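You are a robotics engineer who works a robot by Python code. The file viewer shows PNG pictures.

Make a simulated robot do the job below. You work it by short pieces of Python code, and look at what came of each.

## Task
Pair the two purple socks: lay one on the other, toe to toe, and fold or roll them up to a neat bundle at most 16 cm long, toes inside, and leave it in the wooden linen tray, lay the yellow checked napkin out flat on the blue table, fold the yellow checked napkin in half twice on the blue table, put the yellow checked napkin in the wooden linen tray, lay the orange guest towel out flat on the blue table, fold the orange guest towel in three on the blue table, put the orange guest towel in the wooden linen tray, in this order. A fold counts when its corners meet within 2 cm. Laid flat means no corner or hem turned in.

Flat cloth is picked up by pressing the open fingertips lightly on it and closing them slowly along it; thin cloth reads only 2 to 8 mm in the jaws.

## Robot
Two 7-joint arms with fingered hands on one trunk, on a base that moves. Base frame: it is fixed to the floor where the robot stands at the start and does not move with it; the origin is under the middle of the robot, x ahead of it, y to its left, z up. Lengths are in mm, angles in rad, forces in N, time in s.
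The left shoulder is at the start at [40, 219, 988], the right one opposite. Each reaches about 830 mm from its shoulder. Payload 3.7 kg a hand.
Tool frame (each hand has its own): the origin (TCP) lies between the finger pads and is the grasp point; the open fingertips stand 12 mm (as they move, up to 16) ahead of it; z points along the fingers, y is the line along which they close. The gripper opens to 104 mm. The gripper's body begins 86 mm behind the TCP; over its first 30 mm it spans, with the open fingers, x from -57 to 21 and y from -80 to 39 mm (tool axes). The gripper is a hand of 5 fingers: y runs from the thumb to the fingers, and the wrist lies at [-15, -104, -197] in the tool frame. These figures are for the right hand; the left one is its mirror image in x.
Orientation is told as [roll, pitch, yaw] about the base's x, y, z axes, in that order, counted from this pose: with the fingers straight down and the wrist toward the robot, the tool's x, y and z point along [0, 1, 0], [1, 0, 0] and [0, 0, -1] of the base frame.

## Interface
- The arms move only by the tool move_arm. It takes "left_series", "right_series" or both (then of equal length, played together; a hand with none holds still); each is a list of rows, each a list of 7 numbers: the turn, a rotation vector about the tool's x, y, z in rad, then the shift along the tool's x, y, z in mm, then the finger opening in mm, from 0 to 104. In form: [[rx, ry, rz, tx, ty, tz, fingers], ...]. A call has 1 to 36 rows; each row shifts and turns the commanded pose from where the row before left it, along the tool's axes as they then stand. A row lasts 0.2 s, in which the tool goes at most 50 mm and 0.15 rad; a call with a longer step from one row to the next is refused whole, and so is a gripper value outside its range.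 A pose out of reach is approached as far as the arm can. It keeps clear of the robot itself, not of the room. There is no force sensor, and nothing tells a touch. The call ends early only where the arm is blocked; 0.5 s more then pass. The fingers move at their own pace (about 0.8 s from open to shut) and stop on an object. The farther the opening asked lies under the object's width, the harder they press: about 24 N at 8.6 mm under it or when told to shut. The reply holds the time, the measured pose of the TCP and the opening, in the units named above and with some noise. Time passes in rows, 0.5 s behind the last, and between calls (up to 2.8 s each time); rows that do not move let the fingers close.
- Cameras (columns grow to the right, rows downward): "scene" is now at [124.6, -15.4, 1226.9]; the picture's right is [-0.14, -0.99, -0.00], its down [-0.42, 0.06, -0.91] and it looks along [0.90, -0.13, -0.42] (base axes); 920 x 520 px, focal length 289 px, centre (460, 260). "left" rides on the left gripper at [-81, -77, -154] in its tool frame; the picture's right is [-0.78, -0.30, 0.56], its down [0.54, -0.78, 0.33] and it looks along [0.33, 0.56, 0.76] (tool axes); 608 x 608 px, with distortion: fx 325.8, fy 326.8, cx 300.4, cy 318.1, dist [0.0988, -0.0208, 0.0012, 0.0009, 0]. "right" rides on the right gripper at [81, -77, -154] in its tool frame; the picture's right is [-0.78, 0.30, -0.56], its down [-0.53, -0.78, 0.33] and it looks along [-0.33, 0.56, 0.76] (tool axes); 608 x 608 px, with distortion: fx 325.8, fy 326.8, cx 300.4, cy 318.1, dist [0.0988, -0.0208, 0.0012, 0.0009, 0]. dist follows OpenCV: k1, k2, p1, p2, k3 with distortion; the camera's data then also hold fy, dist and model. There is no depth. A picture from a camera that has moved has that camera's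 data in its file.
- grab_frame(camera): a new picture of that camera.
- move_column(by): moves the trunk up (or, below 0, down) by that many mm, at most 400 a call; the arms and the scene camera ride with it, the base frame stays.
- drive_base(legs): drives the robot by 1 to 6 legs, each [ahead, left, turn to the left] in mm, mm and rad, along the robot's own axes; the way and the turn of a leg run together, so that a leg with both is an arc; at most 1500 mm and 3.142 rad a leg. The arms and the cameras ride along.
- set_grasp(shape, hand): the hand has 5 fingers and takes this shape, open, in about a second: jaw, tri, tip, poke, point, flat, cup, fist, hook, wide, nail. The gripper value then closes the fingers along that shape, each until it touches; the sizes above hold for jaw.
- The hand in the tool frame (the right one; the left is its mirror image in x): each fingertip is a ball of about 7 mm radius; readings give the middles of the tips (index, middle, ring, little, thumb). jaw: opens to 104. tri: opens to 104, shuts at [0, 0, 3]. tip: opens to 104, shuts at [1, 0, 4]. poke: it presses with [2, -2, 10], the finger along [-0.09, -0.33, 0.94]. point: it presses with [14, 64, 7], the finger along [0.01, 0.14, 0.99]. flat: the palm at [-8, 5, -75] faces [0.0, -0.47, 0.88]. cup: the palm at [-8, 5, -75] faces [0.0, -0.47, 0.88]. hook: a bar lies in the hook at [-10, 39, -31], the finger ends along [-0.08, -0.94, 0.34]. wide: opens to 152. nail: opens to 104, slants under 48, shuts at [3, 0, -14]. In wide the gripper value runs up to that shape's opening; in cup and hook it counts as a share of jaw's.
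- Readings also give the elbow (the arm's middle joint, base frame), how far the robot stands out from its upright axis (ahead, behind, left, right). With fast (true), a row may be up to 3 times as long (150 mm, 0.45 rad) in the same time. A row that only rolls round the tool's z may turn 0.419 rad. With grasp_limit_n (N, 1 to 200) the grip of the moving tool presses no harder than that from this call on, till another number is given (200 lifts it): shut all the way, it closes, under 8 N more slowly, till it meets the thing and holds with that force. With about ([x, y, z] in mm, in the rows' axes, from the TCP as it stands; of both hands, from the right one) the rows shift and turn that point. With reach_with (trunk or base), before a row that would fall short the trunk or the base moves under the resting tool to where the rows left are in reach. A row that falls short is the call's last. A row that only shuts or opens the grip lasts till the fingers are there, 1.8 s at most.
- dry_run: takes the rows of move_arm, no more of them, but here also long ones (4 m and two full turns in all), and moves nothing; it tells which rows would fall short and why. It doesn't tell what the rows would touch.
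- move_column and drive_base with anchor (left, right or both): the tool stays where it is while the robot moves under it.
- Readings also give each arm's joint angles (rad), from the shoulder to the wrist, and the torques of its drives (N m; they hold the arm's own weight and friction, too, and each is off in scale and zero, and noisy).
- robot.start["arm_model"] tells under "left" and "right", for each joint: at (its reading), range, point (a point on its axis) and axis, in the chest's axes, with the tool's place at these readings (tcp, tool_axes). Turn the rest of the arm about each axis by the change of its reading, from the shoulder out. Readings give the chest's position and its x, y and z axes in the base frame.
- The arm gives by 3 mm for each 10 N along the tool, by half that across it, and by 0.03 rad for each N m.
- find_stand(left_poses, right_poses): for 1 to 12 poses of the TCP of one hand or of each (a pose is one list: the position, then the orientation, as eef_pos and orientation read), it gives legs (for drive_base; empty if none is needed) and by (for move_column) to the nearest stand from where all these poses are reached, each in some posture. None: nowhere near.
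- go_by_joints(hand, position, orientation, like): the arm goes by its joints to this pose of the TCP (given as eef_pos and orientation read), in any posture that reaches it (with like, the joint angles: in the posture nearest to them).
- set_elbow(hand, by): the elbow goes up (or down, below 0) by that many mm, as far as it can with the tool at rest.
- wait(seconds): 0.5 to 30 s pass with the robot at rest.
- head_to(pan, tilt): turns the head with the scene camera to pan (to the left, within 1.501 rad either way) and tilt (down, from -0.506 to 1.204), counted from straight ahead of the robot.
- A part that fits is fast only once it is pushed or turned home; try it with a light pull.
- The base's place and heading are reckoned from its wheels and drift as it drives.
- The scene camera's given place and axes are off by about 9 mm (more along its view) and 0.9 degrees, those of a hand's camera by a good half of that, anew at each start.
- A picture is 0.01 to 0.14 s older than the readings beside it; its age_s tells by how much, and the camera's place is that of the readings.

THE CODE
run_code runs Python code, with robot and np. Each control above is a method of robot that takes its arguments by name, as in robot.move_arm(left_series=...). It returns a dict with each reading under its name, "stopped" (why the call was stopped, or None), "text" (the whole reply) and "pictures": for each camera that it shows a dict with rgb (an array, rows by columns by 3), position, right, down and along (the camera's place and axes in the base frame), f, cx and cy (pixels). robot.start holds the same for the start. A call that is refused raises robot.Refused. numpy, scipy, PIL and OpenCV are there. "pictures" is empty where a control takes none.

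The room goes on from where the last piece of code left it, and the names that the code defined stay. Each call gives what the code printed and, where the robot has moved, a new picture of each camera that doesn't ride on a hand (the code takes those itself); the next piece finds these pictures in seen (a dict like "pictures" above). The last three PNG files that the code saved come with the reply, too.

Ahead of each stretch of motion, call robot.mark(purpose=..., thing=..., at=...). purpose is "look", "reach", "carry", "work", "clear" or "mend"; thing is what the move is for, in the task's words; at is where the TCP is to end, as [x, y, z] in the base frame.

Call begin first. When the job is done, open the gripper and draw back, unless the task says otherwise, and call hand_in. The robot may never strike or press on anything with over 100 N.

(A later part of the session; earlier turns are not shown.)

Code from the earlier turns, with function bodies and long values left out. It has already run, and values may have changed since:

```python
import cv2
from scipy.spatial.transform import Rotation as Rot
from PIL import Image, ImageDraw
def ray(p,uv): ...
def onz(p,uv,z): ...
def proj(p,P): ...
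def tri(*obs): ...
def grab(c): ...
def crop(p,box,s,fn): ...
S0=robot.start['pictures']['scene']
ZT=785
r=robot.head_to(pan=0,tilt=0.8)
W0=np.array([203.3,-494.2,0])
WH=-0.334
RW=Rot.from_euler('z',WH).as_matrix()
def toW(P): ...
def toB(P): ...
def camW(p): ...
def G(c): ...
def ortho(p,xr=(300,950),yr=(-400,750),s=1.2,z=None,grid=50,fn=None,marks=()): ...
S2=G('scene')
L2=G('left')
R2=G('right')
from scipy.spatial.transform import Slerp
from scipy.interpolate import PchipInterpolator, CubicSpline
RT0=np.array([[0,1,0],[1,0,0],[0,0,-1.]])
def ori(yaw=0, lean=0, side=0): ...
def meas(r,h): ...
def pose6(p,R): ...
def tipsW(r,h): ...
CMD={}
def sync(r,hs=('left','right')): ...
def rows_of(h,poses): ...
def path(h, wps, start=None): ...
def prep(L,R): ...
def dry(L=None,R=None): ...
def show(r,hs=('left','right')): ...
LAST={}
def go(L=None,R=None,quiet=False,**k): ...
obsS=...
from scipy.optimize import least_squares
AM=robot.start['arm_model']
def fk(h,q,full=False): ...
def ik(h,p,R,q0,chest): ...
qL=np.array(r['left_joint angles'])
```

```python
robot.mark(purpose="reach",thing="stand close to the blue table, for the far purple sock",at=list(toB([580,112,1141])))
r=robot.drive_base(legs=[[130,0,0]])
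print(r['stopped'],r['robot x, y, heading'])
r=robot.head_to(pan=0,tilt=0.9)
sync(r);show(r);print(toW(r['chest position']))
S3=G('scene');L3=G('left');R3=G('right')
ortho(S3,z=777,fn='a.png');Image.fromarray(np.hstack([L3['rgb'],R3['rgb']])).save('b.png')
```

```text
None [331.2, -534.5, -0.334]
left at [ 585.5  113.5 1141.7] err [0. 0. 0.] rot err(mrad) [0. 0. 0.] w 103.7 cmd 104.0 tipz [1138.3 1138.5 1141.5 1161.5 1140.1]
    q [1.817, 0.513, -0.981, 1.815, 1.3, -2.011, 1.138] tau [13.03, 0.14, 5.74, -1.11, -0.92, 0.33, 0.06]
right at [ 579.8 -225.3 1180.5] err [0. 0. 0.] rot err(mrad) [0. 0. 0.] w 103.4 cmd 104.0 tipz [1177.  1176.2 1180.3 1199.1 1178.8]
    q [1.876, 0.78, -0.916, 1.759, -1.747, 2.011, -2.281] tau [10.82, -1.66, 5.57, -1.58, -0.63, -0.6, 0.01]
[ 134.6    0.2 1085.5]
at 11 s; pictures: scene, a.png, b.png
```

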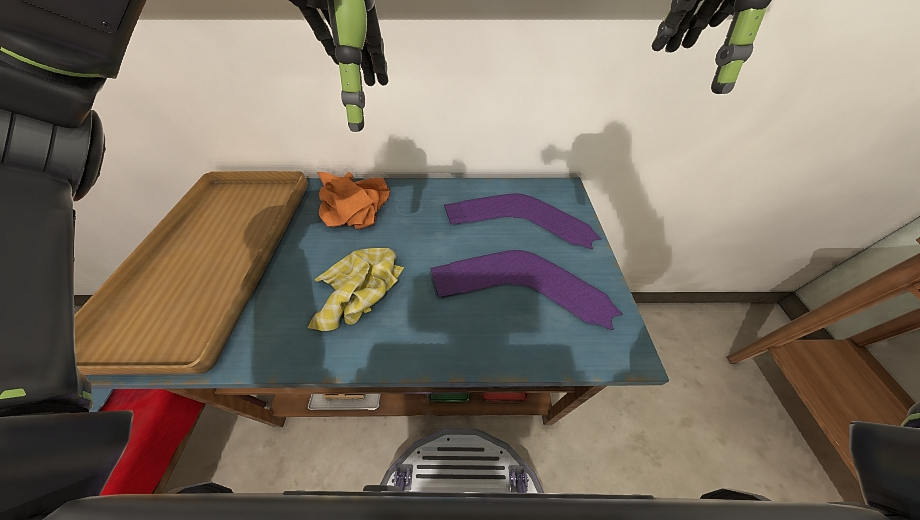

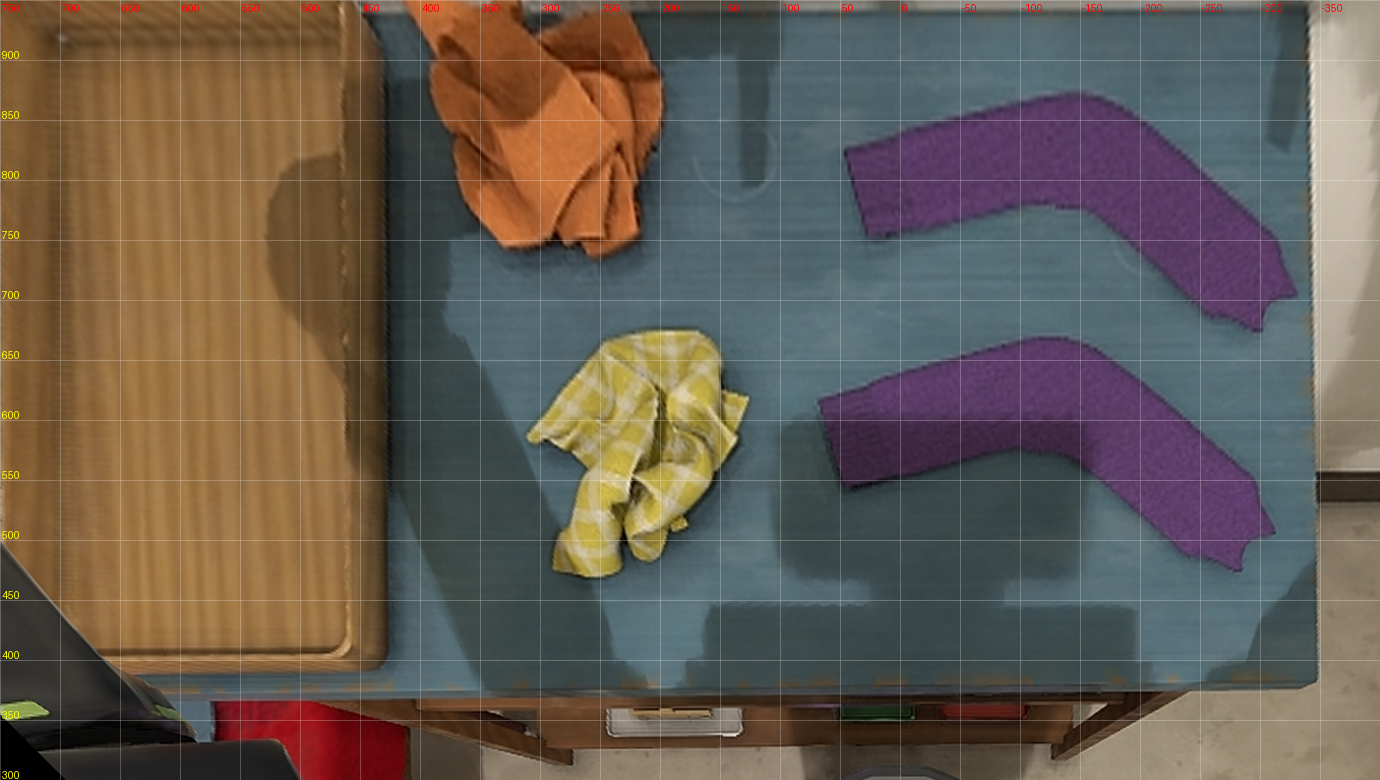

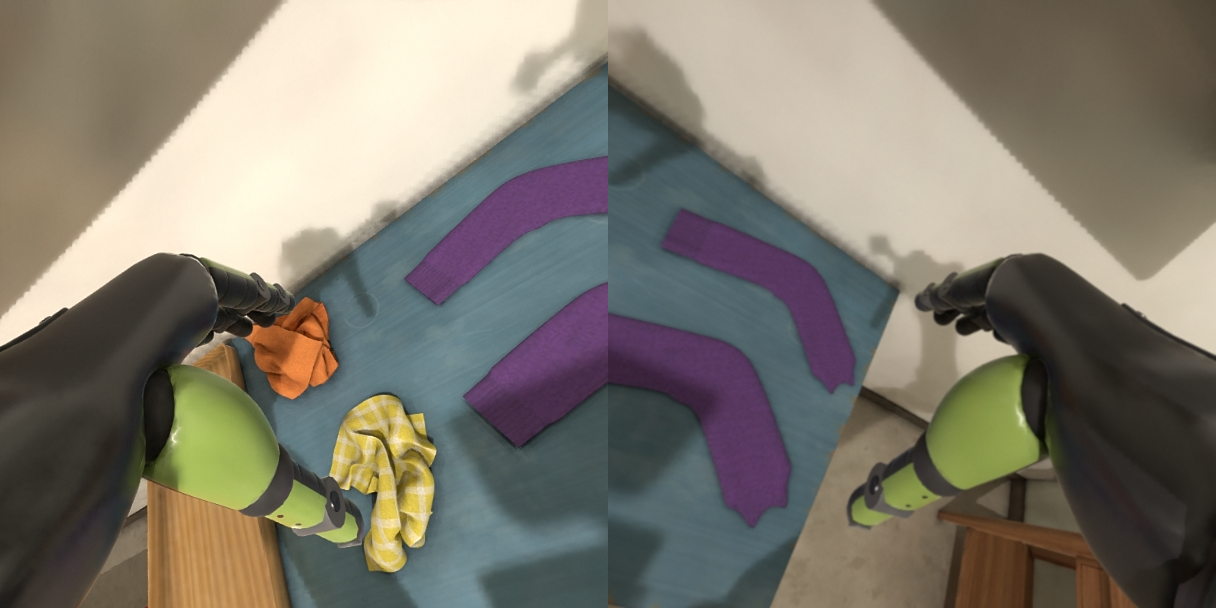

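```python
ZT=777
RLc=ori(-70,0,5);RRt=ori(50)
Lp=path('left',[(7,[700,70,980],ori(-35,0,3),70),(7,[795,10,845],RLc,34)])
Rp=path('right',[(7,[660,-255,1000],ori(25),70),(7,[719,-277,845],RRt,34)])
d=dry(Lp+path('left',[(4,[795,10,787],None,None)],Lp[-1]),Rp+path('right',[(4,[719,-277,787],None,None)],Rp[-1]))
print(d.keys())
```

```text
left_series 18 max step 33.8 max turn 0.088
right_series 18 max step 33.3 max turn 0.062
right hand would fall short: row 9, 10, 11, 12, 13, 14 (row 9: joint 7 at its end (1 is at the shoulder); short by 17.0 mm and 0.035 rad; another posture of the arm reaches the last pose; with reach_with the robot looks for a place from which the rows are in reach)
left fingertips at the last pose, as now bent (base frame): [[949.0, -802.0, 784.0], [966.0, -803.0, 784.0], [983.0, -804.0, 790.0], [996.0, -801.0, 810.0], [953.0, -685.0, 785.0]]
right fingertips at the last pose, as now bent (base frame): [[837.0, -956.0, 786.0], [846.0, -970.0, 785.0], [855.0, -985.0, 789.0], [861.0, -999.0, 808.0], [739.0, -1021.0, 787.0]]
dict_keys(['stopped', 'text', 'right hand would fall short', 'left fingertips at the last pose, as now bent (base frame)', 'right fingertips at the last pose, as now bent (base frame)', 'pictures'])
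at 11 s; pictures: scene
```

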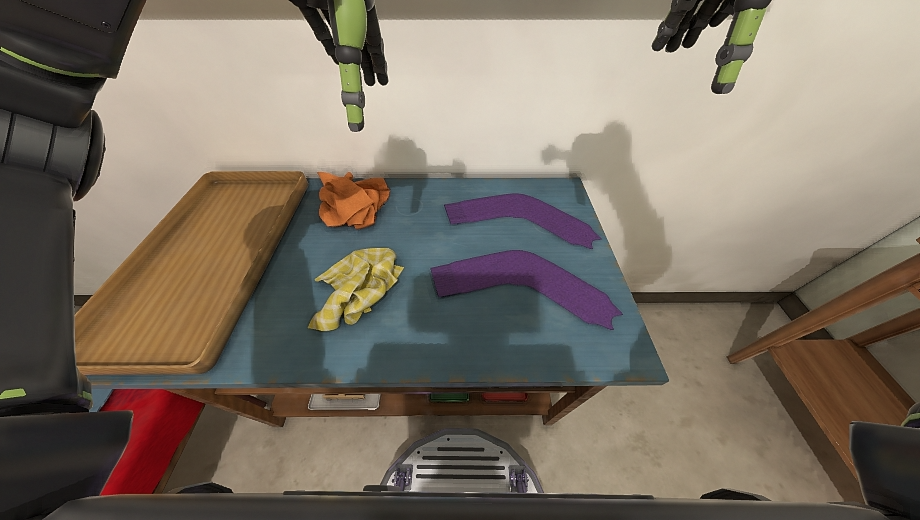

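```python
np.set_printoptions(precision=2)
CH=toW(r['chest position'])
qR=np.array(r['right_joint angles']);qL=np.array(r['left_joint angles'])
qB=qR.copy();qB[4]+=np.pi;qB[5]*=-1;qB[6]+=np.pi
for nm,q0 in(('A',qR),('B',qB)):
  for p in ([719,-277,845],[520,-150,790],[600,0,790]):
    for yaw in(-45,0,50,90):
        q,e=ik('right',p,ori(yaw),q0,CH);print(nm,p,yaw,round(e,1),q)
qT,e=ik('right',[719,-277,845],RRt,qB,CH);print(qT,e)
for s in np.linspace(0,1,9):
    q=qR+(qT-qR)*s;p,R_,pts=fk('right',q,True);print(round(s,2),p+CH,p+CH+R_@[81,-77,-154],pts[5]+CH)
S0w=camW(S0)
def onx(p,uv,x):
    o,d=ray(p,uv);return o+d*(x-o[0])/d[0]
a=onx(S0w,(403,92),950);print('shelf at wall',a, onx(S0w,(600,90),950))
for x in (700,750,800): print(onx(S0w,(381,80),x),onx(S0w,(600,80),x))
np.set_printoptions(precision=1)
```

```text
A [719, -277, 845] -45 0.0 [ 1.29  0.71 -1.29  1.55 -2.43  1.65 -1.61]
A [719, -277, 845] 0 0.0 [ 1.21  0.91 -1.2   1.62 -2.2   1.16 -2.41]
A [719, -277, 845] 50 85.6 [ 2.08  0.79 -2.55  1.71 -1.58  0.27 -2.98]
A [719, -277, 845] 90 198.2 [ 1.96  0.78 -2.55  1.78 -2.17  0.06 -2.98]
A [520, -150, 790] -45 0.0 [ 1.3   0.59 -1.67  2.21 -2.34  1.99 -0.8 ]
A [520, -150, 790] 0 0.0 [ 1.02  0.89 -1.39  2.37 -2.63  1.54 -1.72]
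A [520, -150, 790] 50 0.0 [ 1.05  1.1  -1.34  2.22 -2.08  0.89 -2.84]
A [520, -150, 790] 90 73.8 [ 1.99  0.72 -2.55  2.19 -2.02  0.21 -2.98]
A [600, 0, 790] -45 0.0 [ 1.26  0.09 -1.54  1.6  -2.4   1.99 -0.97]
A [600, 0, 790] 0 0.0 [ 1.34  0.34 -1.64  1.87 -2.47  1.5  -1.54]
A [600, 0, 790] 50 0.0 [ 1.17  0.53 -1.39  1.83 -2.18  1.03 -2.69]
A [600, 0, 790] 90 29.6 [ 1.94  0.2  -2.55  1.6  -2.84 -0.36 -1.8 ]
B [719, -277, 845] -45 0.0 [ 1.29  0.71 -1.29  1.55  0.71 -1.65  1.53]
B [719, -277, 845] 0 0.0 [ 1.17  0.89 -1.14  1.62  0.92 -1.19  0.71]
B [719, -277, 845] 50 0.0 [ 1.1   0.81 -0.9   1.28  1.52 -1.22 -0.59]
B [719, -277, 845] 90 0.0 [ 1.26  0.55 -0.84  0.71  1.62 -1.67 -1.47]
B [520, -150, 790] -45 0.0 [ 1.3   0.59 -1.67  2.21  0.8  -1.99  2.34]
B [520, -150, 790] 0 0.0 [ 1.02  0.89 -1.39  2.37  0.51 -1.54  1.43]
B [520, -150, 790] 50 0.0 [ 1.05  1.1  -1.34  2.22  1.06 -0.89  0.3 ]
B [520, -150, 790] 90 0.0 [ 0.88  0.95 -1.03  1.95  1.63 -1.17 -0.77]
B [600, 0, 790] -45 0.0 [ 1.26  0.09 -1.54  1.6   0.74 -1.99  2.17]
B [600, 0, 790] 0 0.0 [ 1.17  0.34 -1.46  1.87  0.56 -1.6   1.46]
B [600, 0, 790] 50 0.0 [ 1.12  0.52 -1.34  1.83  0.95 -1.06  0.42]
B [600, 0, 790] 90 0.0 [ 1.04  0.42 -1.12  1.54  1.45 -1.22 -0.65]
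[ 1.1   0.81 -0.9   1.28  1.52 -1.22 -0.59] 0.0029102901156704366
0.0 [ 576.88 -225.96 1182.67] [ 500.01 -145.   1336.75] [ 472.6  -240.95 1379.94]
0.12 [ 563.77 -118.22 1183.99] [ 517.83 -146.57 1366.45] [ 512.06 -254.41 1353.68]
0.25 [ 546.99  -55.53 1253.98] [ 565.82 -186.4  1390.81] [ 548.56 -268.64 1321.78]
0.38 [ 585.32  -69.53 1349.3 ] [ 641.41 -250.3  1368.9 ] [ 581.25 -283.58 1284.62]
0.5 [ 689.97 -149.51 1388.06] [ 710.04 -306.98 1283.16] [ 609.37 -299.17 1242.74]
0.62 [ 810.18 -248.24 1314.37] [ 733.71 -330.55 1160.8 ] [ 632.18 -315.34 1196.75]
0.75 [ 871.85 -312.13 1145.18] [ 704.58 -319.13 1054.75] [ 649.1  -332.02 1147.43]
0.88 [ 834.56 -315.73  960.34] [ 650.14 -294.44 1002.06] [ 659.61 -349.13 1095.61]
1.0 [ 719. -277.  845.] [ 607.45 -283.92  999.  ] [ 663.37 -366.62 1042.22]
shelf at wall [ 950.    873.62 1341.71] [ 950.    180.41 1335.1 ]
[ 700.    844.55 1349.25] [ 700.    236.83 1334.79]
[ 750.    866.99 1355.81] [ 750.    226.64 1340.59]
[ 800.    889.43 1362.38] [ 800.    216.46 1346.38]
at 11 s; pictures: none, as the robot has not moved
```

```python
robot.mark(purpose="reach",thing="far purple sock: cuff (left hand) and toe (right hand)",at=list(toB([795,10,845])))
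Lp=path('left',[(6,[700,70,980],ori(-35,0,3),70),(6,[795,10,845],RLc,34)])
Rp=path('right',[(12,[560,-290,930],ori(20),34)])
r=go(Lp,Rp)
L4=G('left');R4=G('right')
qR=np.array(r['right_joint angles']);qB=qR.copy();qB[4]+=np.pi;qB[5]*=-1;qB[6]+=np.pi
CH=toW(r['chest position'])
for tgt in([620,-285,890],[719,-277,850]):
  qT,e=ik('right',tgt,RRt,qB,CH);print(np.round(qT,2).tolist(),e)
  for s in np.linspace(0,1,9):
    q=qR+(qT-qR)*s;p,R_,pts=fk('right',q,True);print(round(s,2),p+CH,p+CH+R_@[81,-77,-154],pts[5]+CH)
Image.fromarray(np.hstack([L4['rgb'],R4['rgb']])).save('b.png')
```

```text
t 14.5
left at [791.8  11.  844.8] err [-3.2  1.  -0.2] rot err(mrad) [0.8 3.8 0.7] w 36.0 cmd 34.0 tipz [840.8 841.8 846.4 859.7 842.9]
    q [1.367, 0.087, -1.14, 0.637, 1.518, -1.121, -0.843] tau [19.29, -0.35, 4.56, 2.48, 0.34, 0.46, 0.11]
right at [ 557.6 -290.8  931.8] err [-2.4 -0.8  1.8] rot err(mrad) [2.4 5.1 1.9] w 34.8 cmd 34.0 tipz [927.9 927.6 931.7 943.2 928.9]
    q [1.395, 1.407, -1.222, 2.183, -1.77, 1.147, -2.674] tau [6.67, 1.42, 7.05, -0.48, -0.32, -0.75, -0.01]
[1.26, 1.19, -1.19, 1.75, 1.71, -1.08, -0.38] 0.0022376278843813883
0.0 [ 555.9 -290.1  935.1] [ 456.1 -240.  1089.1] [ 463.  -339.5 1132.4]
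0.12 [ 546.  -190.   982.4] [ 485.2 -239.1 1155.9] [ 476.8 -344.1 1128.9]
0.25 [ 564.2 -143.8 1074.1] [ 535.5 -283.9 1199.6] [ 490.3 -348.7 1124.9]
0.38 [ 618.5 -164.9 1157. ] [ 588.  -350.1 1188.5] [ 503.5 -353.2 1120.1]
0.5 [ 690.1 -233.7 1181.6] [ 616.2 -399.6 1125.1] [ 516.4 -357.6 1114.8]
0.62 [ 744.8 -307.9 1131.4] [ 606.  -406.3 1046.2] [ 529.  -362.  1108.9]
0.75 [ 752.6 -347.1 1032. ] [ 567.4 -372.6  996.9] [ 541.2 -366.3 1102.3]
0.88 [ 705.4 -334.5  935.4] [ 526.7 -324.7  999.9] [ 553.  -370.5 1095. ]
1.0 [ 620. -285.  890.] [ 508.5 -291.9 1044. ] [ 564.4 -374.6 1087.2]
[1.24, 0.87, -1.16, 1.28, 1.67, -1.1, -0.59] 0.003782972361782067
0.0 [ 555.9 -290.1  935.1] [ 456.1 -240.  1089.1] [ 463.  -339.5 1132.4]
0.12 [ 565.  -191.6  984.3] [ 500.8 -241.2 1156.4] [ 492.4 -346.  1128.9]
0.25 [ 603.1 -148.8 1077.5] [ 564.8 -288.9 1200.5] [ 521.  -351.7 1123.4]
0.38 [ 674.6 -177.1 1159.2] [ 629.  -359.4 1188.9] [ 548.5 -356.6 1115.9]
0.5 [ 758.4 -255.  1177.9] [ 668.6 -413.2 1122.1] [ 574.7 -360.6 1106.3]
0.62 [ 820.2 -335.5 1117. ] [ 670.9 -420.8 1035.7] [ 599.5 -363.7 1094.6]
0.75 [ 833.1 -372.3 1005.2] [ 645.4 -382.4  975.7] [ 622.7 -365.7 1080.8]
0.88 [ 792.8 -346.7  899.1] [ 616.7 -325.6  968.1] [ 644.  -366.7 1065. ]
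1.0 [ 719. -277.  850.] [ 607.5 -283.9 1004. ] [ 663.4 -366.6 1047.2]
at 15 s; pictures: scene, b.png
```

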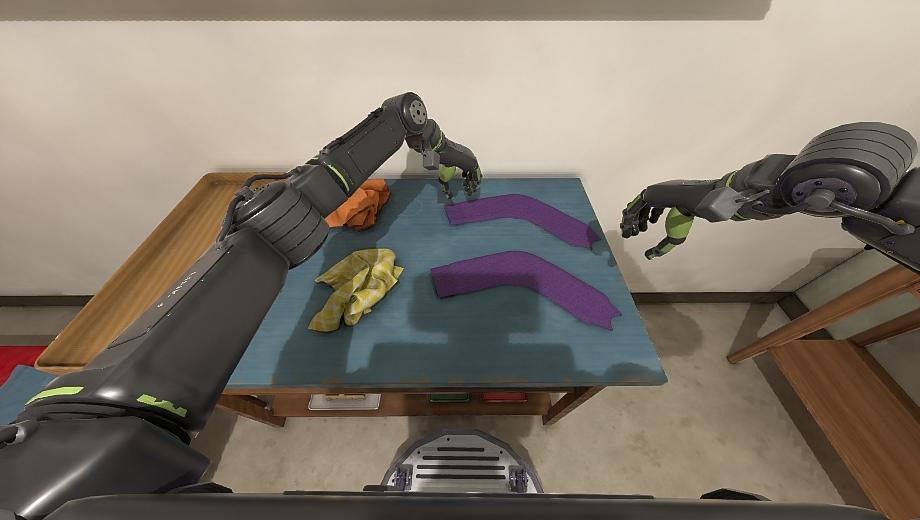

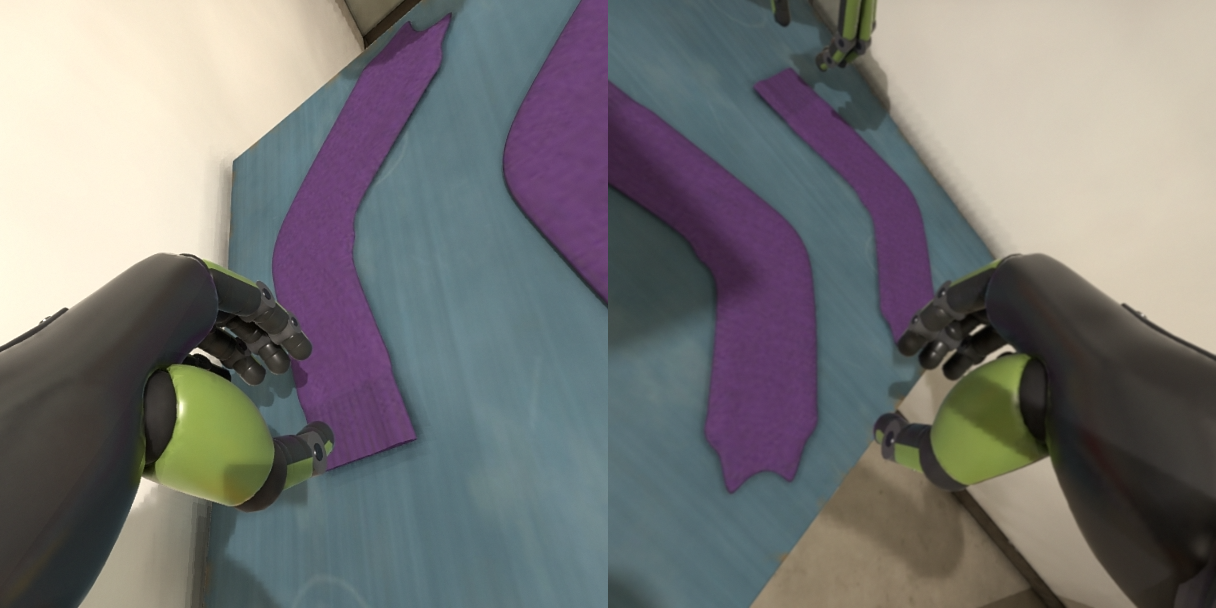

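```python
qT,e=ik('right',[719,-277,855],RRt,qB,CH)
P6=pose6([719,-277,855],RRt)
robot.mark(purpose="reach",thing="toe of the far purple sock",at=P6[:3])
try:
    r=robot.go_by_joints(hand='right',position=P6[:3],orientation=P6[3:],like=[float(x) for x in qT])
    print(r['stopped'],r['t']);CMD['right']=(np.array([719,-277,855.]),RRt,34.);show(r)
    L5=G('left');R5=G('right');S5=G('scene')
    Image.fromarray(np.hstack([L5['rgb'],R5['rgb']])).save('b.png')
    print(r['left_fingertips'],r['right_fingertips'])
except robot.Refused as ex: print('refused',ex)
```

```text
None 19.8
left at [791.5   9.9 845.9] err [-3.5 -0.1  0.9] rot err(mrad) [ 0.8  3.8 -1.3] w 36.0 cmd 34.0 tipz [841.9 842.9 847.5 860.8 844. ]
    q [1.368, 0.089, -1.14, 0.648, 1.518, -1.122, -0.834] tau [18.86, 0.51, 4.55, 3.61, 0.35, 0.45, 0.15]
right at [ 718.3 -276.9  854.3] err [-0.7  0.1 -0.7] rot err(mrad) [ 6.4 -0.2 -1.7] w 34.8 cmd 34.0 tipz [850.6 850.3 854.4 866.4 851.2]
    q [1.232, 0.88, -1.115, 1.302, 1.648, -1.129, -0.567] tau [13.07, 2.03, 7.82, 1.56, 0.42, 0.49, 0.03]
[[-6.1, 24.2, 3.5], [10.8, 24.1, 3.9], [27.1, 25.3, 0.6], [43.4, 26.2, -11.4], [-0.2, -24.3, 1.9]] [[5.8, 24.3, 3.8], [-11.1, 23.7, 4.1], [-26.8, 25.3, -0.1], [-43.6, 26.4, -12.1], [-0.2, -25.1, 3.0]]
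at 20 s; pictures: scene, b.png
```

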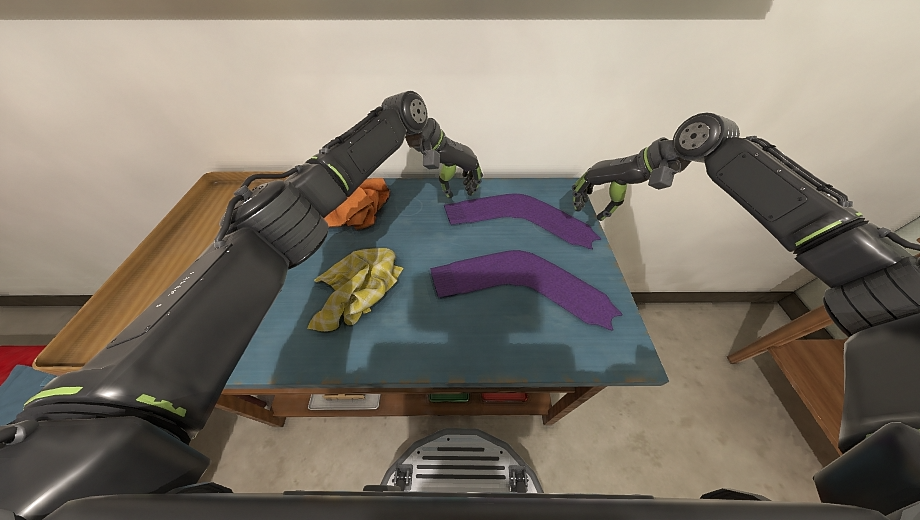

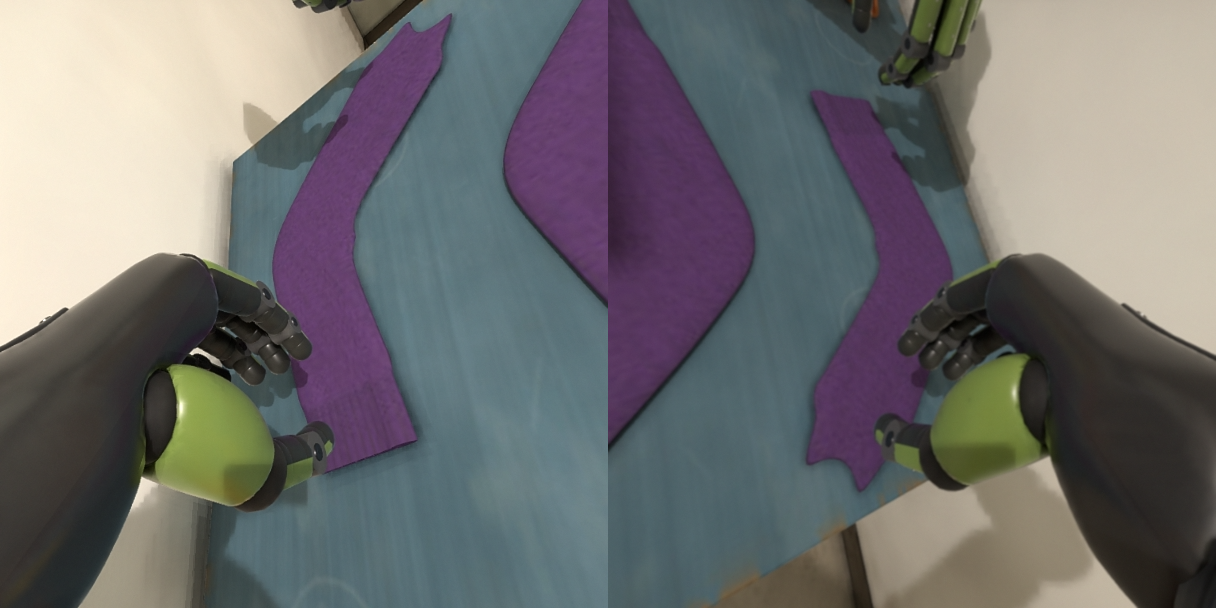

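```python
from scipy.spatial import cKDTree
from scipy import ndimage as ndi
def purple_score(rgb):
    f=rgb.astype(np.float32)+1;return (f[...,0]-f[...,1])/(f.sum(2))
def sock_contour(p):
    rgb=p['rgb'];f=cv2.GaussianBlur(rgb.astype(np.float32),(0,0),0.7)+1
    s=(f[...,0]-f[...,1])/f.sum(2);b=(f[...,2]-f[...,1])/f.sum(2)
    m=(s>0.02)&(b>0.05)&(f.sum(2)>60)
    m=ndi.binary_opening(m,iterations=1)
    lab,n=ndi.label(m);sz=ndi.sum(m,lab,range(1,n+1));m=np.isin(lab,1+np.where(sz>600)[0]);m=ndi.binary_fill_holes(m)
    blue=(s<-0.035)&(f[...,2]>f[...,0]*1.1)
    up=4;su=cv2.resize(s,None,fx=up,fy=up,interpolation=cv2.INTER_LINEAR)
    md=cv2.resize(ndi.binary_dilation(m,iterations=2).astype(np.uint8),None,fx=up,fy=up,interpolation=cv2.INTER_NEAREST)
    cs,_=cv2.findContours(((su>0.0)&(md>0)).astype(np.uint8),cv2.RETR_EXTERNAL,cv2.CHAIN_APPROX_NONE)
    pts=np.vstack([c[:,0,:] for c in cs if len(c)>200]).astype(float);pts=(pts+.5)/up
    db=ndi.distance_transform_edt(~blue);H,Wd=m.shape
    ii=np.clip(pts[:,1].astype(int),0,H-1);jj=np.clip(pts[:,0].astype(int),0,Wd-1)
    ok=(db[ii,jj]<2.9)&(jj>3)&(jj<Wd-4)&(ii>3)&(ii<H-4)
    return pts[ok]
def norm_pts(p,uv):
    uv=np.array(uv,float)
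    if 'dist' in p:
        K=np.array([[p['f'],0,p['cx']],[0,p['fy'],p['cy']],[0,0,1.]])
        xy=cv2.undistortPoints(uv[:,None,:],K,np.array(p['dist'],float))[:,0]
    else: xy=(uv-[p['cx'],p['cy']])/p['f']
    return np.c_[xy,np.ones(len(xy))]
def corr(p,c):
    A=np.stack([p['right'],p['down'],p['along']],1);q=dict(p)
    q['position']=p['position']+A@c[:3];A2=A@Rot.from_rotvec(c[3:6]).as_matrix()
    q['right'],q['down'],q['along']=A2.T;return q
def backp(p,n,z):
    d=n@np.stack([p['right'],p['down'],p['along']]);return p['position']+d*((z-p['position'][2])/d[:,2])[:,None]
views=[('S',S3,0),('S',S2,1),('L',L2,1),('R',R2,1),('L',L3,0),('R',R3,0),('L',L4,0),('R',R4,0),('R',R5,0)]
CT=[norm_pts(p,sock_contour(p)) for _,p,_ in views];print([len(c) for c in CT])
IDX={'S':0,'L':6,'R':12}
def world(x,i,sub=1):
    k,p,b=views[i];P=backp(corr(p,x[IDX[k]:IDX[k]+6]),CT[i][::sub],x[18])[:,:2]
    if b: P=P+x[19:21]+x[21]*np.c_[-P[:,1],P[:,0]]
    return P
sig=np.r_[[5,5,9,.012,.012,.012],[3,3,5,.007,.007,.007],[3,3,5,.007,.007,.007],100,3,3,.004]
x=np.zeros(22);x[18]=777;x0=x.copy()
for it in range(12):
    ref=world(x,0);T=cKDTree(ref)
    nrm=[]
    nb=T.query(ref,k=25)[1];D=ref[nb]-ref[nb].mean(1,keepdims=True);C=np.einsum('nki,nkj->nij',D,D);nrm=np.linalg.eigh(C)[1][:,:,0]
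    M=[]
    for i in range(1,len(views)):
        P=world(x,i,12);d,j=T.query(P);M.append((j,d<max(4,20-3*it)))
    def f(x):
        ref=world(x,0);o=[(x-x0)/sig]
        for i,(j,ok) in zip(range(1,len(views)),M):
            o.append((((world(x,i,12)-ref[j])*nrm[j]).sum(1))[ok]/3)
        return np.concatenate(o)
    s=least_squares(f,x,x_scale=sig,loss='soft_l1');x=s.x
np.set_printoptions(precision=4);print(x);print('rms',np.sqrt(np.mean((s.fun[22:]*3)**2)));print(np.sqrt(np.diag(np.linalg.inv(s.jac.T@s.jac))));np.set_printoptions(precision=1)
CAL={'scene':x[0:6],'left':x[6:12],'right':x[12:18]}
I=Image.new('RGB',(1400,1300),'white');d=ImageDraw.Draw(I)
cols=['black','gray','red','blue','orange','cyan','magenta','green','brown']
for i in range(len(views)):
    for P in world(x,i,3): d.point(((100-P[1])*3,(890-P[0])*3),fill=cols[i])
I.save('a.png')
def overlay(p,pts,rad=7):
    I=Image.fromarray(p['rgb']).resize((p['rgb'].shape[1]*3,p['rgb'].shape[0]*3),Image.BICUBIC);d=ImageDraw.Draw(I)
    for P in pts:
        u,v=proj(p,P)[0]*3;rr=3*rad*p['f']/max(1,(P-p['position'])@p['along']);d.ellipse([u-rr,v-rr,u+rr,v+rr],outline=(255,0,0))
    return I
a=overlay(corr(L5,CAL['left']),tipsW(r,'left')).crop((600,850,1100,1450));b=overlay(corr(R5,CAL['right']),tipsW(r,'right')).crop((750,850,1250,1450))
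c=overlay(corr(S5,CAL['scene']),np.vstack([tipsW(r,'left'),tipsW(r,'right')])).crop((1280,400,1920,700)).resize((1280,600))
Image.fromarray(np.hstack([np.array(a),np.array(b)])).save('b.png');c.save('c.png')
```

```text
[2998, 2598, 3394, 4077, 2767, 4223, 4796, 5449, 4856]
[ -6.9752  -0.8198  -3.5211   0.0001   0.0026  -0.0052  -0.776   -8.2296  13.1663  -0.0076   0.0003  -0.0039   0.4751  -3.0402   4.4749  -0.0046   0.0006
  -0.0025 764.8523   0.3585  -0.0962   0.0031]
rms 0.5542837199297606
[1.6272 1.5012 1.8252 0.0011 0.0024 0.0025 1.5363 1.1892 1.8381 0.0022 0.0018 0.0028 1.4387 1.2333 1.8855 0.002  0.0019 0.0026 2.2046 0.2602 0.8051 0.0013]
at 20 s; pictures: a.png, b.png, c.png
```

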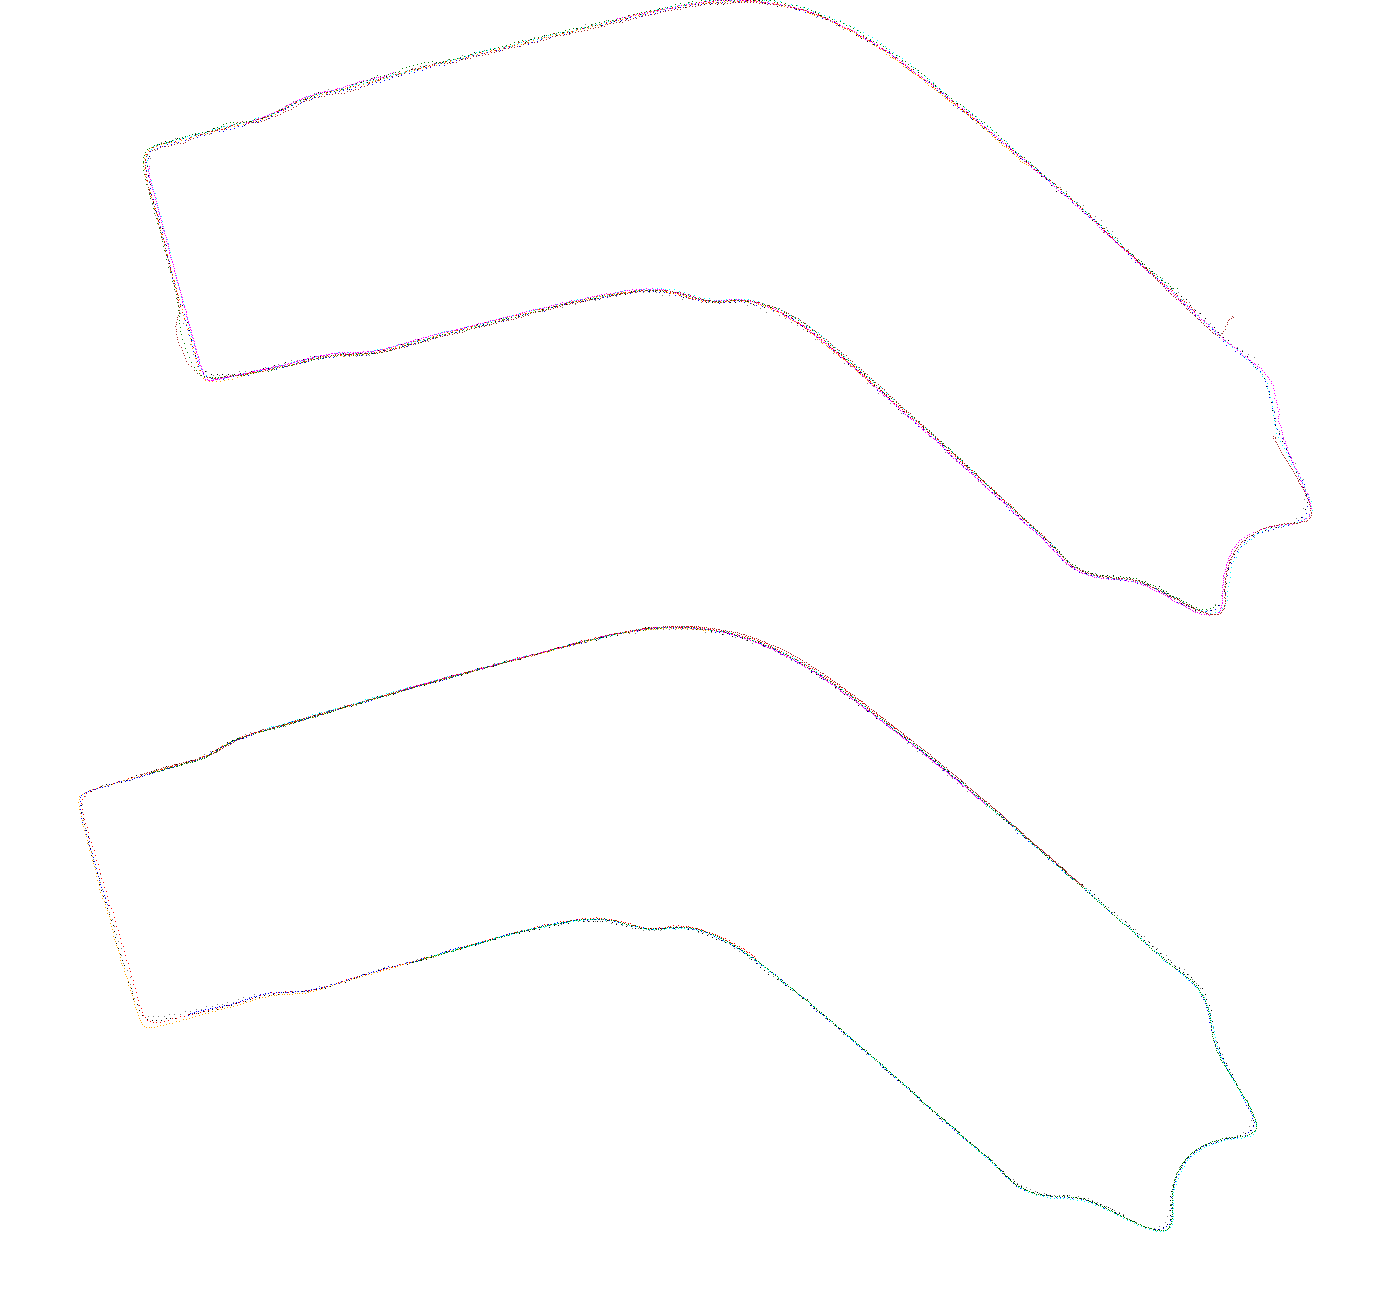

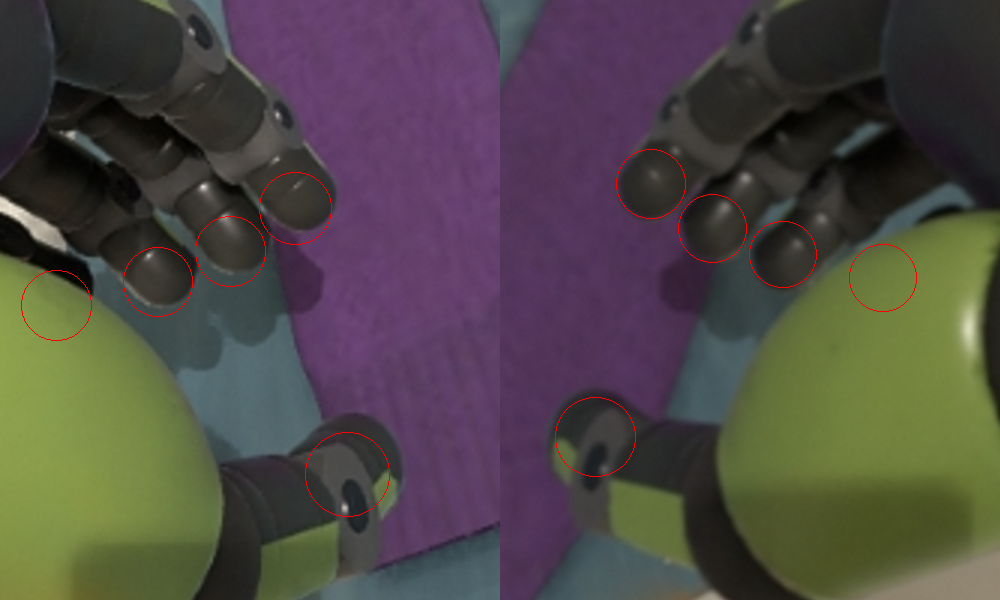

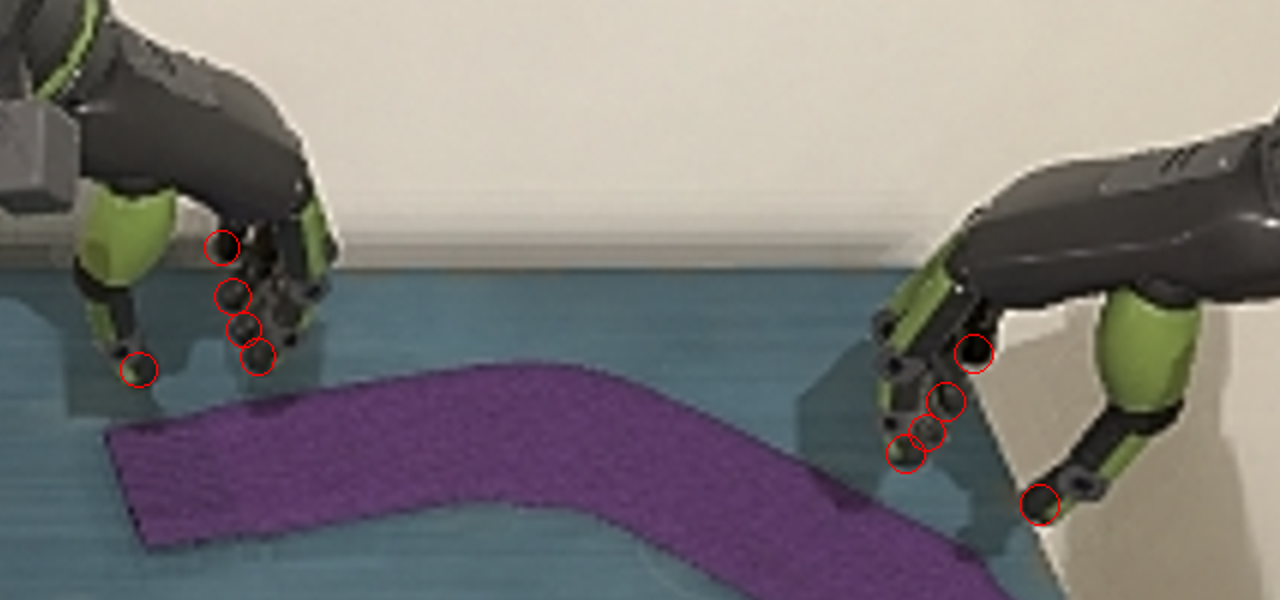

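```python
TL,TR=tipsW(r,'left'),tipsW(r,'right')
tipobs=[('L',L5,TL[:3],(np.array([(300,194),(230,238),(160,273)])+[600,850])/3),('R',R5,TR[:3],(np.array([(651,186),(711,229),(783,255)])+[250,850])/3),
        ('S',S5,np.array([TL[0],TL[4],TR[0],TR[4]]),(np.array([(259,356),(139,370),(906,452),(1041,505)])/2+[1280,400])/3)]
for it in range(5):
    ref=world(x,0);T=cKDTree(ref)
    nb=T.query(ref,k=25)[1];D=ref[nb]-ref[nb].mean(1,keepdims=True);C=np.einsum('nki,nkj->nij',D,D);nrm=np.linalg.eigh(C)[1][:,:,0]
    M=[]
    for i in range(1,len(views)):
        P=world(x,i,12);d,j=T.query(P);M.append((j,d<4))
    def f(x):
        ref=world(x,0);o=[(x-x0)/sig]
        for k,p,P,uv in tipobs: o.append((proj(corr(p,x[IDX[k]:IDX[k]+6]),P)-uv).ravel()/(0.8 if k!='S' else .5))
        for i,(j,ok) in zip(range(1,len(views)),M):
            o.append((((world(x,i,12)-ref[j])*nrm[j]).sum(1))[ok]/5)
        return np.concatenate(o)
    s=least_squares(f,x,x_scale=sig);x=s.x
np.set_printoptions(precision=4);print(x);print(s.fun[22:42]);print('rms',np.sqrt(np.mean((s.fun[42:]*5)**2)));print(np.sqrt(np.diag(np.linalg.inv(s.jac.T@s.jac))));np.set_printoptions(precision=1)
CAL={'scene':x[0:6].copy(),'left':x[6:12].copy(),'right':x[12:18].copy()}
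def G(c): return corr(camW(grab(c)),CAL[c])
ZS=x[18]
ref=world(x,0)
far=ref[:,0]>np.interp(-ref[:,1],[-80,130,340],[690,730,590])
PB,PA=ref[far],ref[~far]
t=PA.mean(0)-PB.mean(0);th=0;TA=cKDTree(PA);cB=PB.mean(0)
def BtoA(P,v): 
    c,s_=np.cos(v[2]),np.sin(v[2]);return (np.array(P)[...,:2]-cB)@np.array([[c,s_],[-s_,c]])+cB+v[:2]
vBA=least_squares(lambda v:TA.query(BtoA(PB,v))[0],[*t,0.0],x_scale=[1,1,.01]).x;print(vBA,np.degrees(vBA[2]))
ZT=ZS-2
ortho(G('scene'),xr=(440,920),yr=(-380,120),s=2.4,z=ZS,fn='a.png',grid=20)
```

```text
[ -6.6236  -0.2014  -4.3675   0.0009   0.0011  -0.0054  -0.8163  -5.0378  13.3156  -0.0031  -0.0008  -0.0054   0.6956  -2.9929   4.3742  -0.0037   0.
  -0.0025 764.4136   0.1768   0.0774   0.0028]
[-1.4006  1.0022  0.7471  0.8075 -0.3191 -1.0397 -0.3096 -0.5799  0.3633  0.0266 -0.1517  0.0879  0.3318  0.5923  0.4112  0.1503  0.233   0.9301 -0.1185
  0.0623]
rms 0.5879913156669895
[1.8576 1.2346 1.1927 0.0016 0.0024 0.0018 0.5048 0.6449 1.2611 0.0023 0.0018 0.0019 0.4549 0.5355 1.1491 0.0016 0.0013 0.0019 0.7014 0.3429 1.115  0.0018]
[-209.9   20.8    0. ] 1.5533007095037898
at 20 s; pictures: a.png
```

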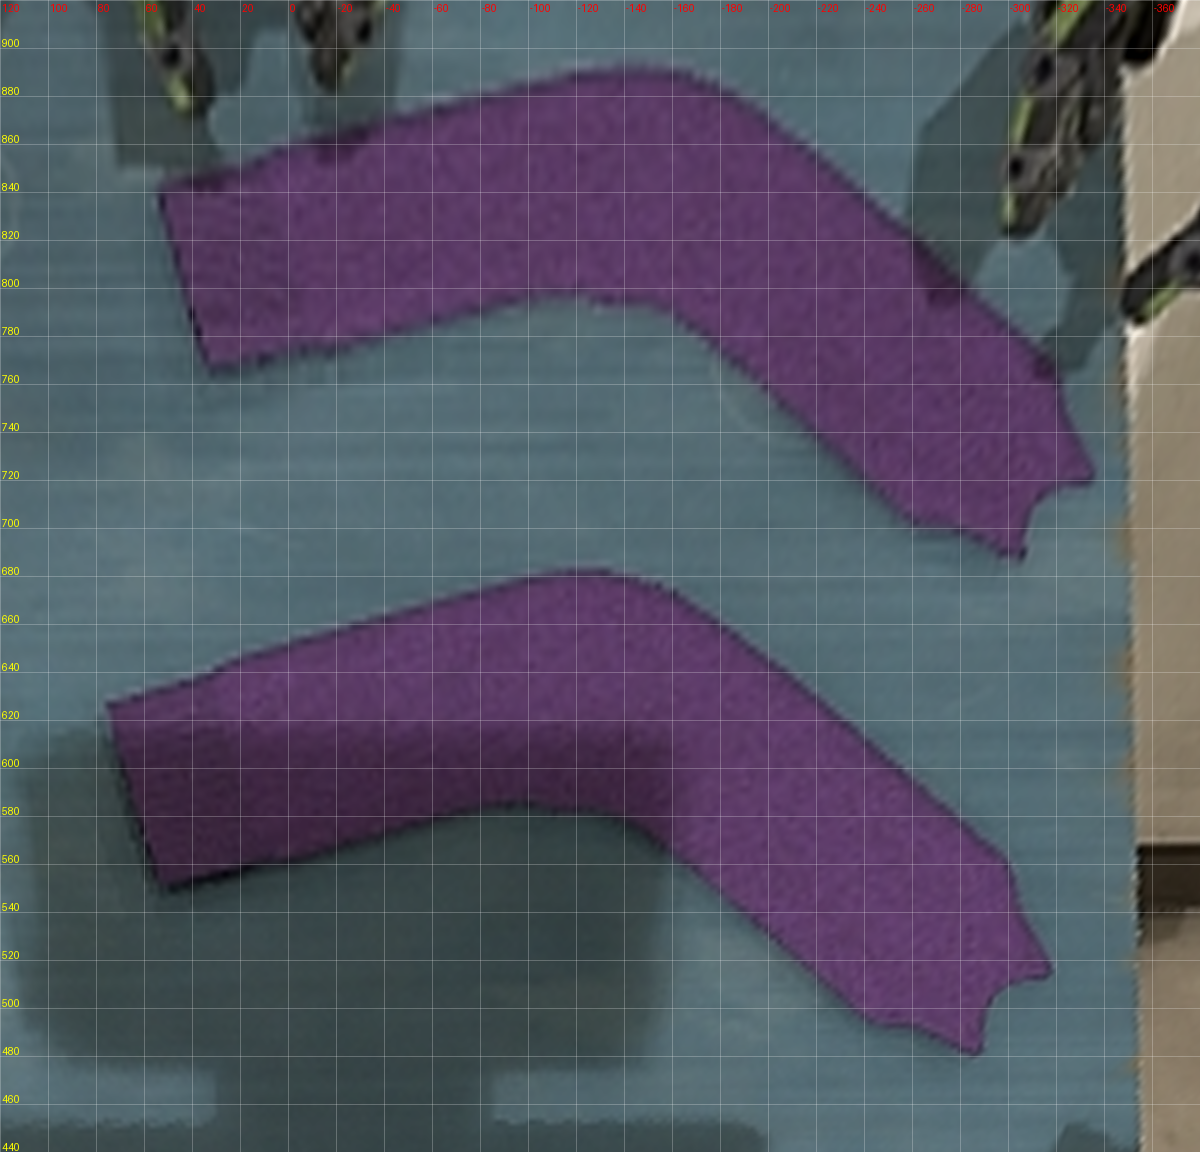

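```python
RLc=ori(-70,0,6)
gL=np.array([809,10,775.]);gR=np.array([735,-284,775.])
Lp=path('left',[(4,gL+[0,0,12],RLc,34),(3,gL,None,None)])
Rp=path('right',[(4,gR+[0,0,12],RRt,34),(3,gR,None,None)])
d=dry(Lp,Rp)
if 'short' not in d['text']:
    robot.mark(purpose="reach",thing="far purple sock: cuff (left hand) and toe (right hand)",at=list(toB(gL)))
    r=go(Lp,Rp);print(r['left_fingertips'],r['right_fingertips'])
def hands(fn='b.png'):
    global Lc,Rc,Sc
    Lc=G('left');Rc=G('right');Sc=G('scene');Image.fromarray(np.hstack([Lc['rgb'],Rc['rgb']])).save(fn)
hands()
```

```text
left_series 7 max step 18.2 max turn 0.004
right_series 7 max step 21.7 max turn 0.000
every row is in reach
left fingertips at the last pose, as now bent (base frame): [[962.0, -773.0, 771.0], [979.0, -773.0, 772.0], [995.0, -774.0, 778.0], [1009.0, -775.0, 792.0], [967.0, -725.0, 773.0]]
right fingertips at the last pose, as now bent (base frame): [[822.0, -986.0, 771.0], [831.0, -1001.0, 771.0], [840.0, -1014.0, 775.0], [849.0, -1027.0, 787.0], [783.0, -1016.0, 772.0]]
t 22.3
left at [805.9   9.2 774.8] err [-3.1 -0.8 -0.2] rot err(mrad) [-4.5  6.6 -2.3] w 36.0 cmd 34.0 tipz [770.8 772.  776.9 790.4 772.8]
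    q [1.349, -0.112, -1.11, 0.176, 1.607, -1.026, -1.18] tau [18.24, 0.07, 2.2, 3.3, 0.43, 0.31, 0.02]
right at [ 734.5 -283.8  774.9] err [-0.5  0.2 -0.1] rot err(mrad) [-0.9  2.1  0.3] w 34.8 cmd 34.0 tipz [771.1 770.7 774.9 786.9 772. ]
    q [1.115, 0.791, -1.108, 1.126, 1.639, -1.03, -0.724] tau [13.65, 4.01, 7.02, 1.91, 0.36, 0.45, -0.01]
[[-6.1, 24.2, 3.5], [10.8, 24.1, 3.9], [27.1, 25.3, 0.6], [43.4, 26.2, -11.4], [-0.2, -24.3, 1.9]] [[5.8, 24.3, 3.8], [-11.1, 23.7, 4.1], [-26.8, 25.3, -0.1], [-43.6, 26.4, -12.1], [-0.2, -25.1, 3.0]]
at 22 s; pictures: scene, b.png
```

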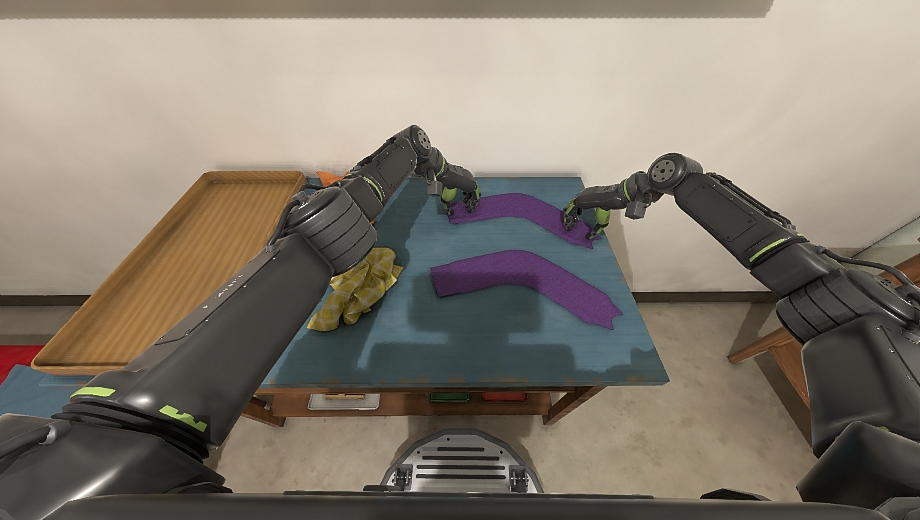

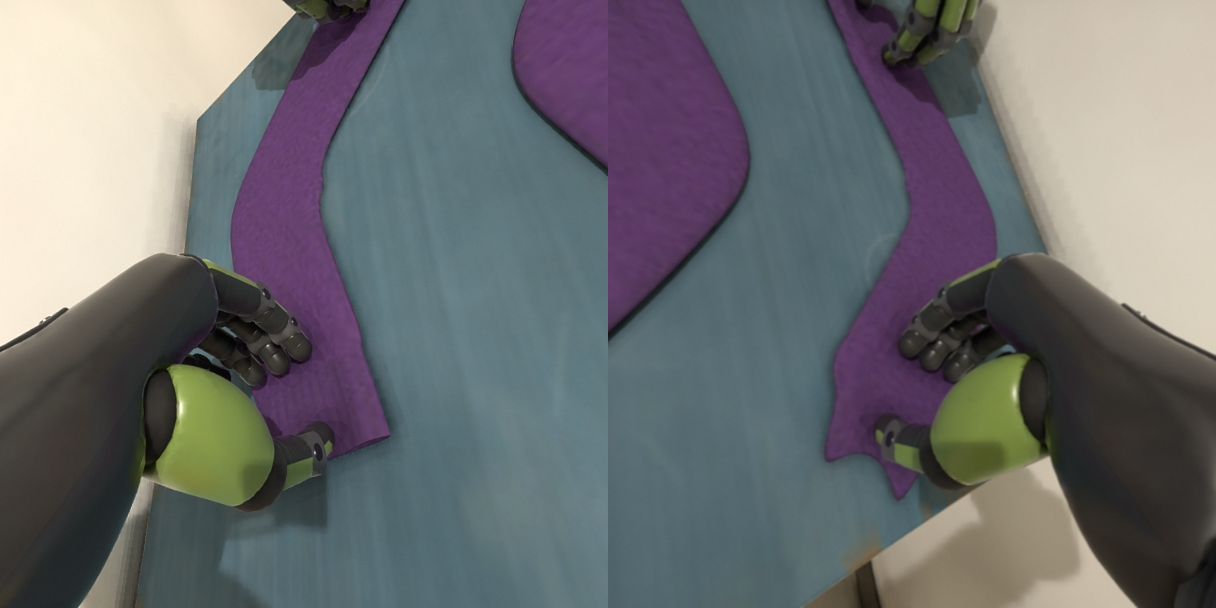

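```python
gL=np.array([808,10,772.]);gR=np.array([735,-284,772.])
r=go(path('left',[(2,gL,None,None)]),path('right',[(2,gR,None,None)]));print(r['left_fingertips'],r['right_fingertips'])
hands()
a=Image.fromarray(Lc['rgb']).crop((200,300,420,500)).resize((660,600),Image.BICUBIC);b=Image.fromarray(Rc['rgb']).crop((190,300,410,500)).resize((660,600),Image.BICUBIC)
Image.fromarray(np.hstack([a,b])).save('b.png')
```

```text
t 23.1
left at [804.4  10.4 773.6] err [-3.6  0.4  1.6] rot err(mrad) [-8.3  5.2  1.7] w 35.7 cmd 34.0 tipz [769.7 770.9 776.4 790.4 771.5]
    q [1.34, -0.094, -1.168, 0.208, 1.658, -1.011, -1.166] tau [16.73, -0.44, 1.75, 2.16, 0.25, 0.2, 0.04]
right at [ 735.1 -283.9  772.6] err [0.1 0.1 0.6] rot err(mrad) [ 2.3 -1.9  0.3] w 34.6 cmd 34.0 tipz [768.9 768.6 772.8 784.8 769.5]
    q [1.108, 0.785, -1.107, 1.115, 1.641, -1.023, -0.733] tau [12.3, 2.86, 6.05, 1.13, 0.2, 0.25, -0.01]
[[-6.1, 24.2, 3.5], [10.8, 24.1, 3.9], [27.2, 23.9, 0.0], [43.3, 25.0, -12.5], [-0.2, -24.3, 1.9]] [[5.8, 24.3, 3.8], [-11.1, 23.7, 4.1], [-26.8, 25.3, -0.1], [-43.6, 26.4, -12.1], [-0.2, -25.1, 3.0]]
at 23 s; pictures: scene, b.png
```

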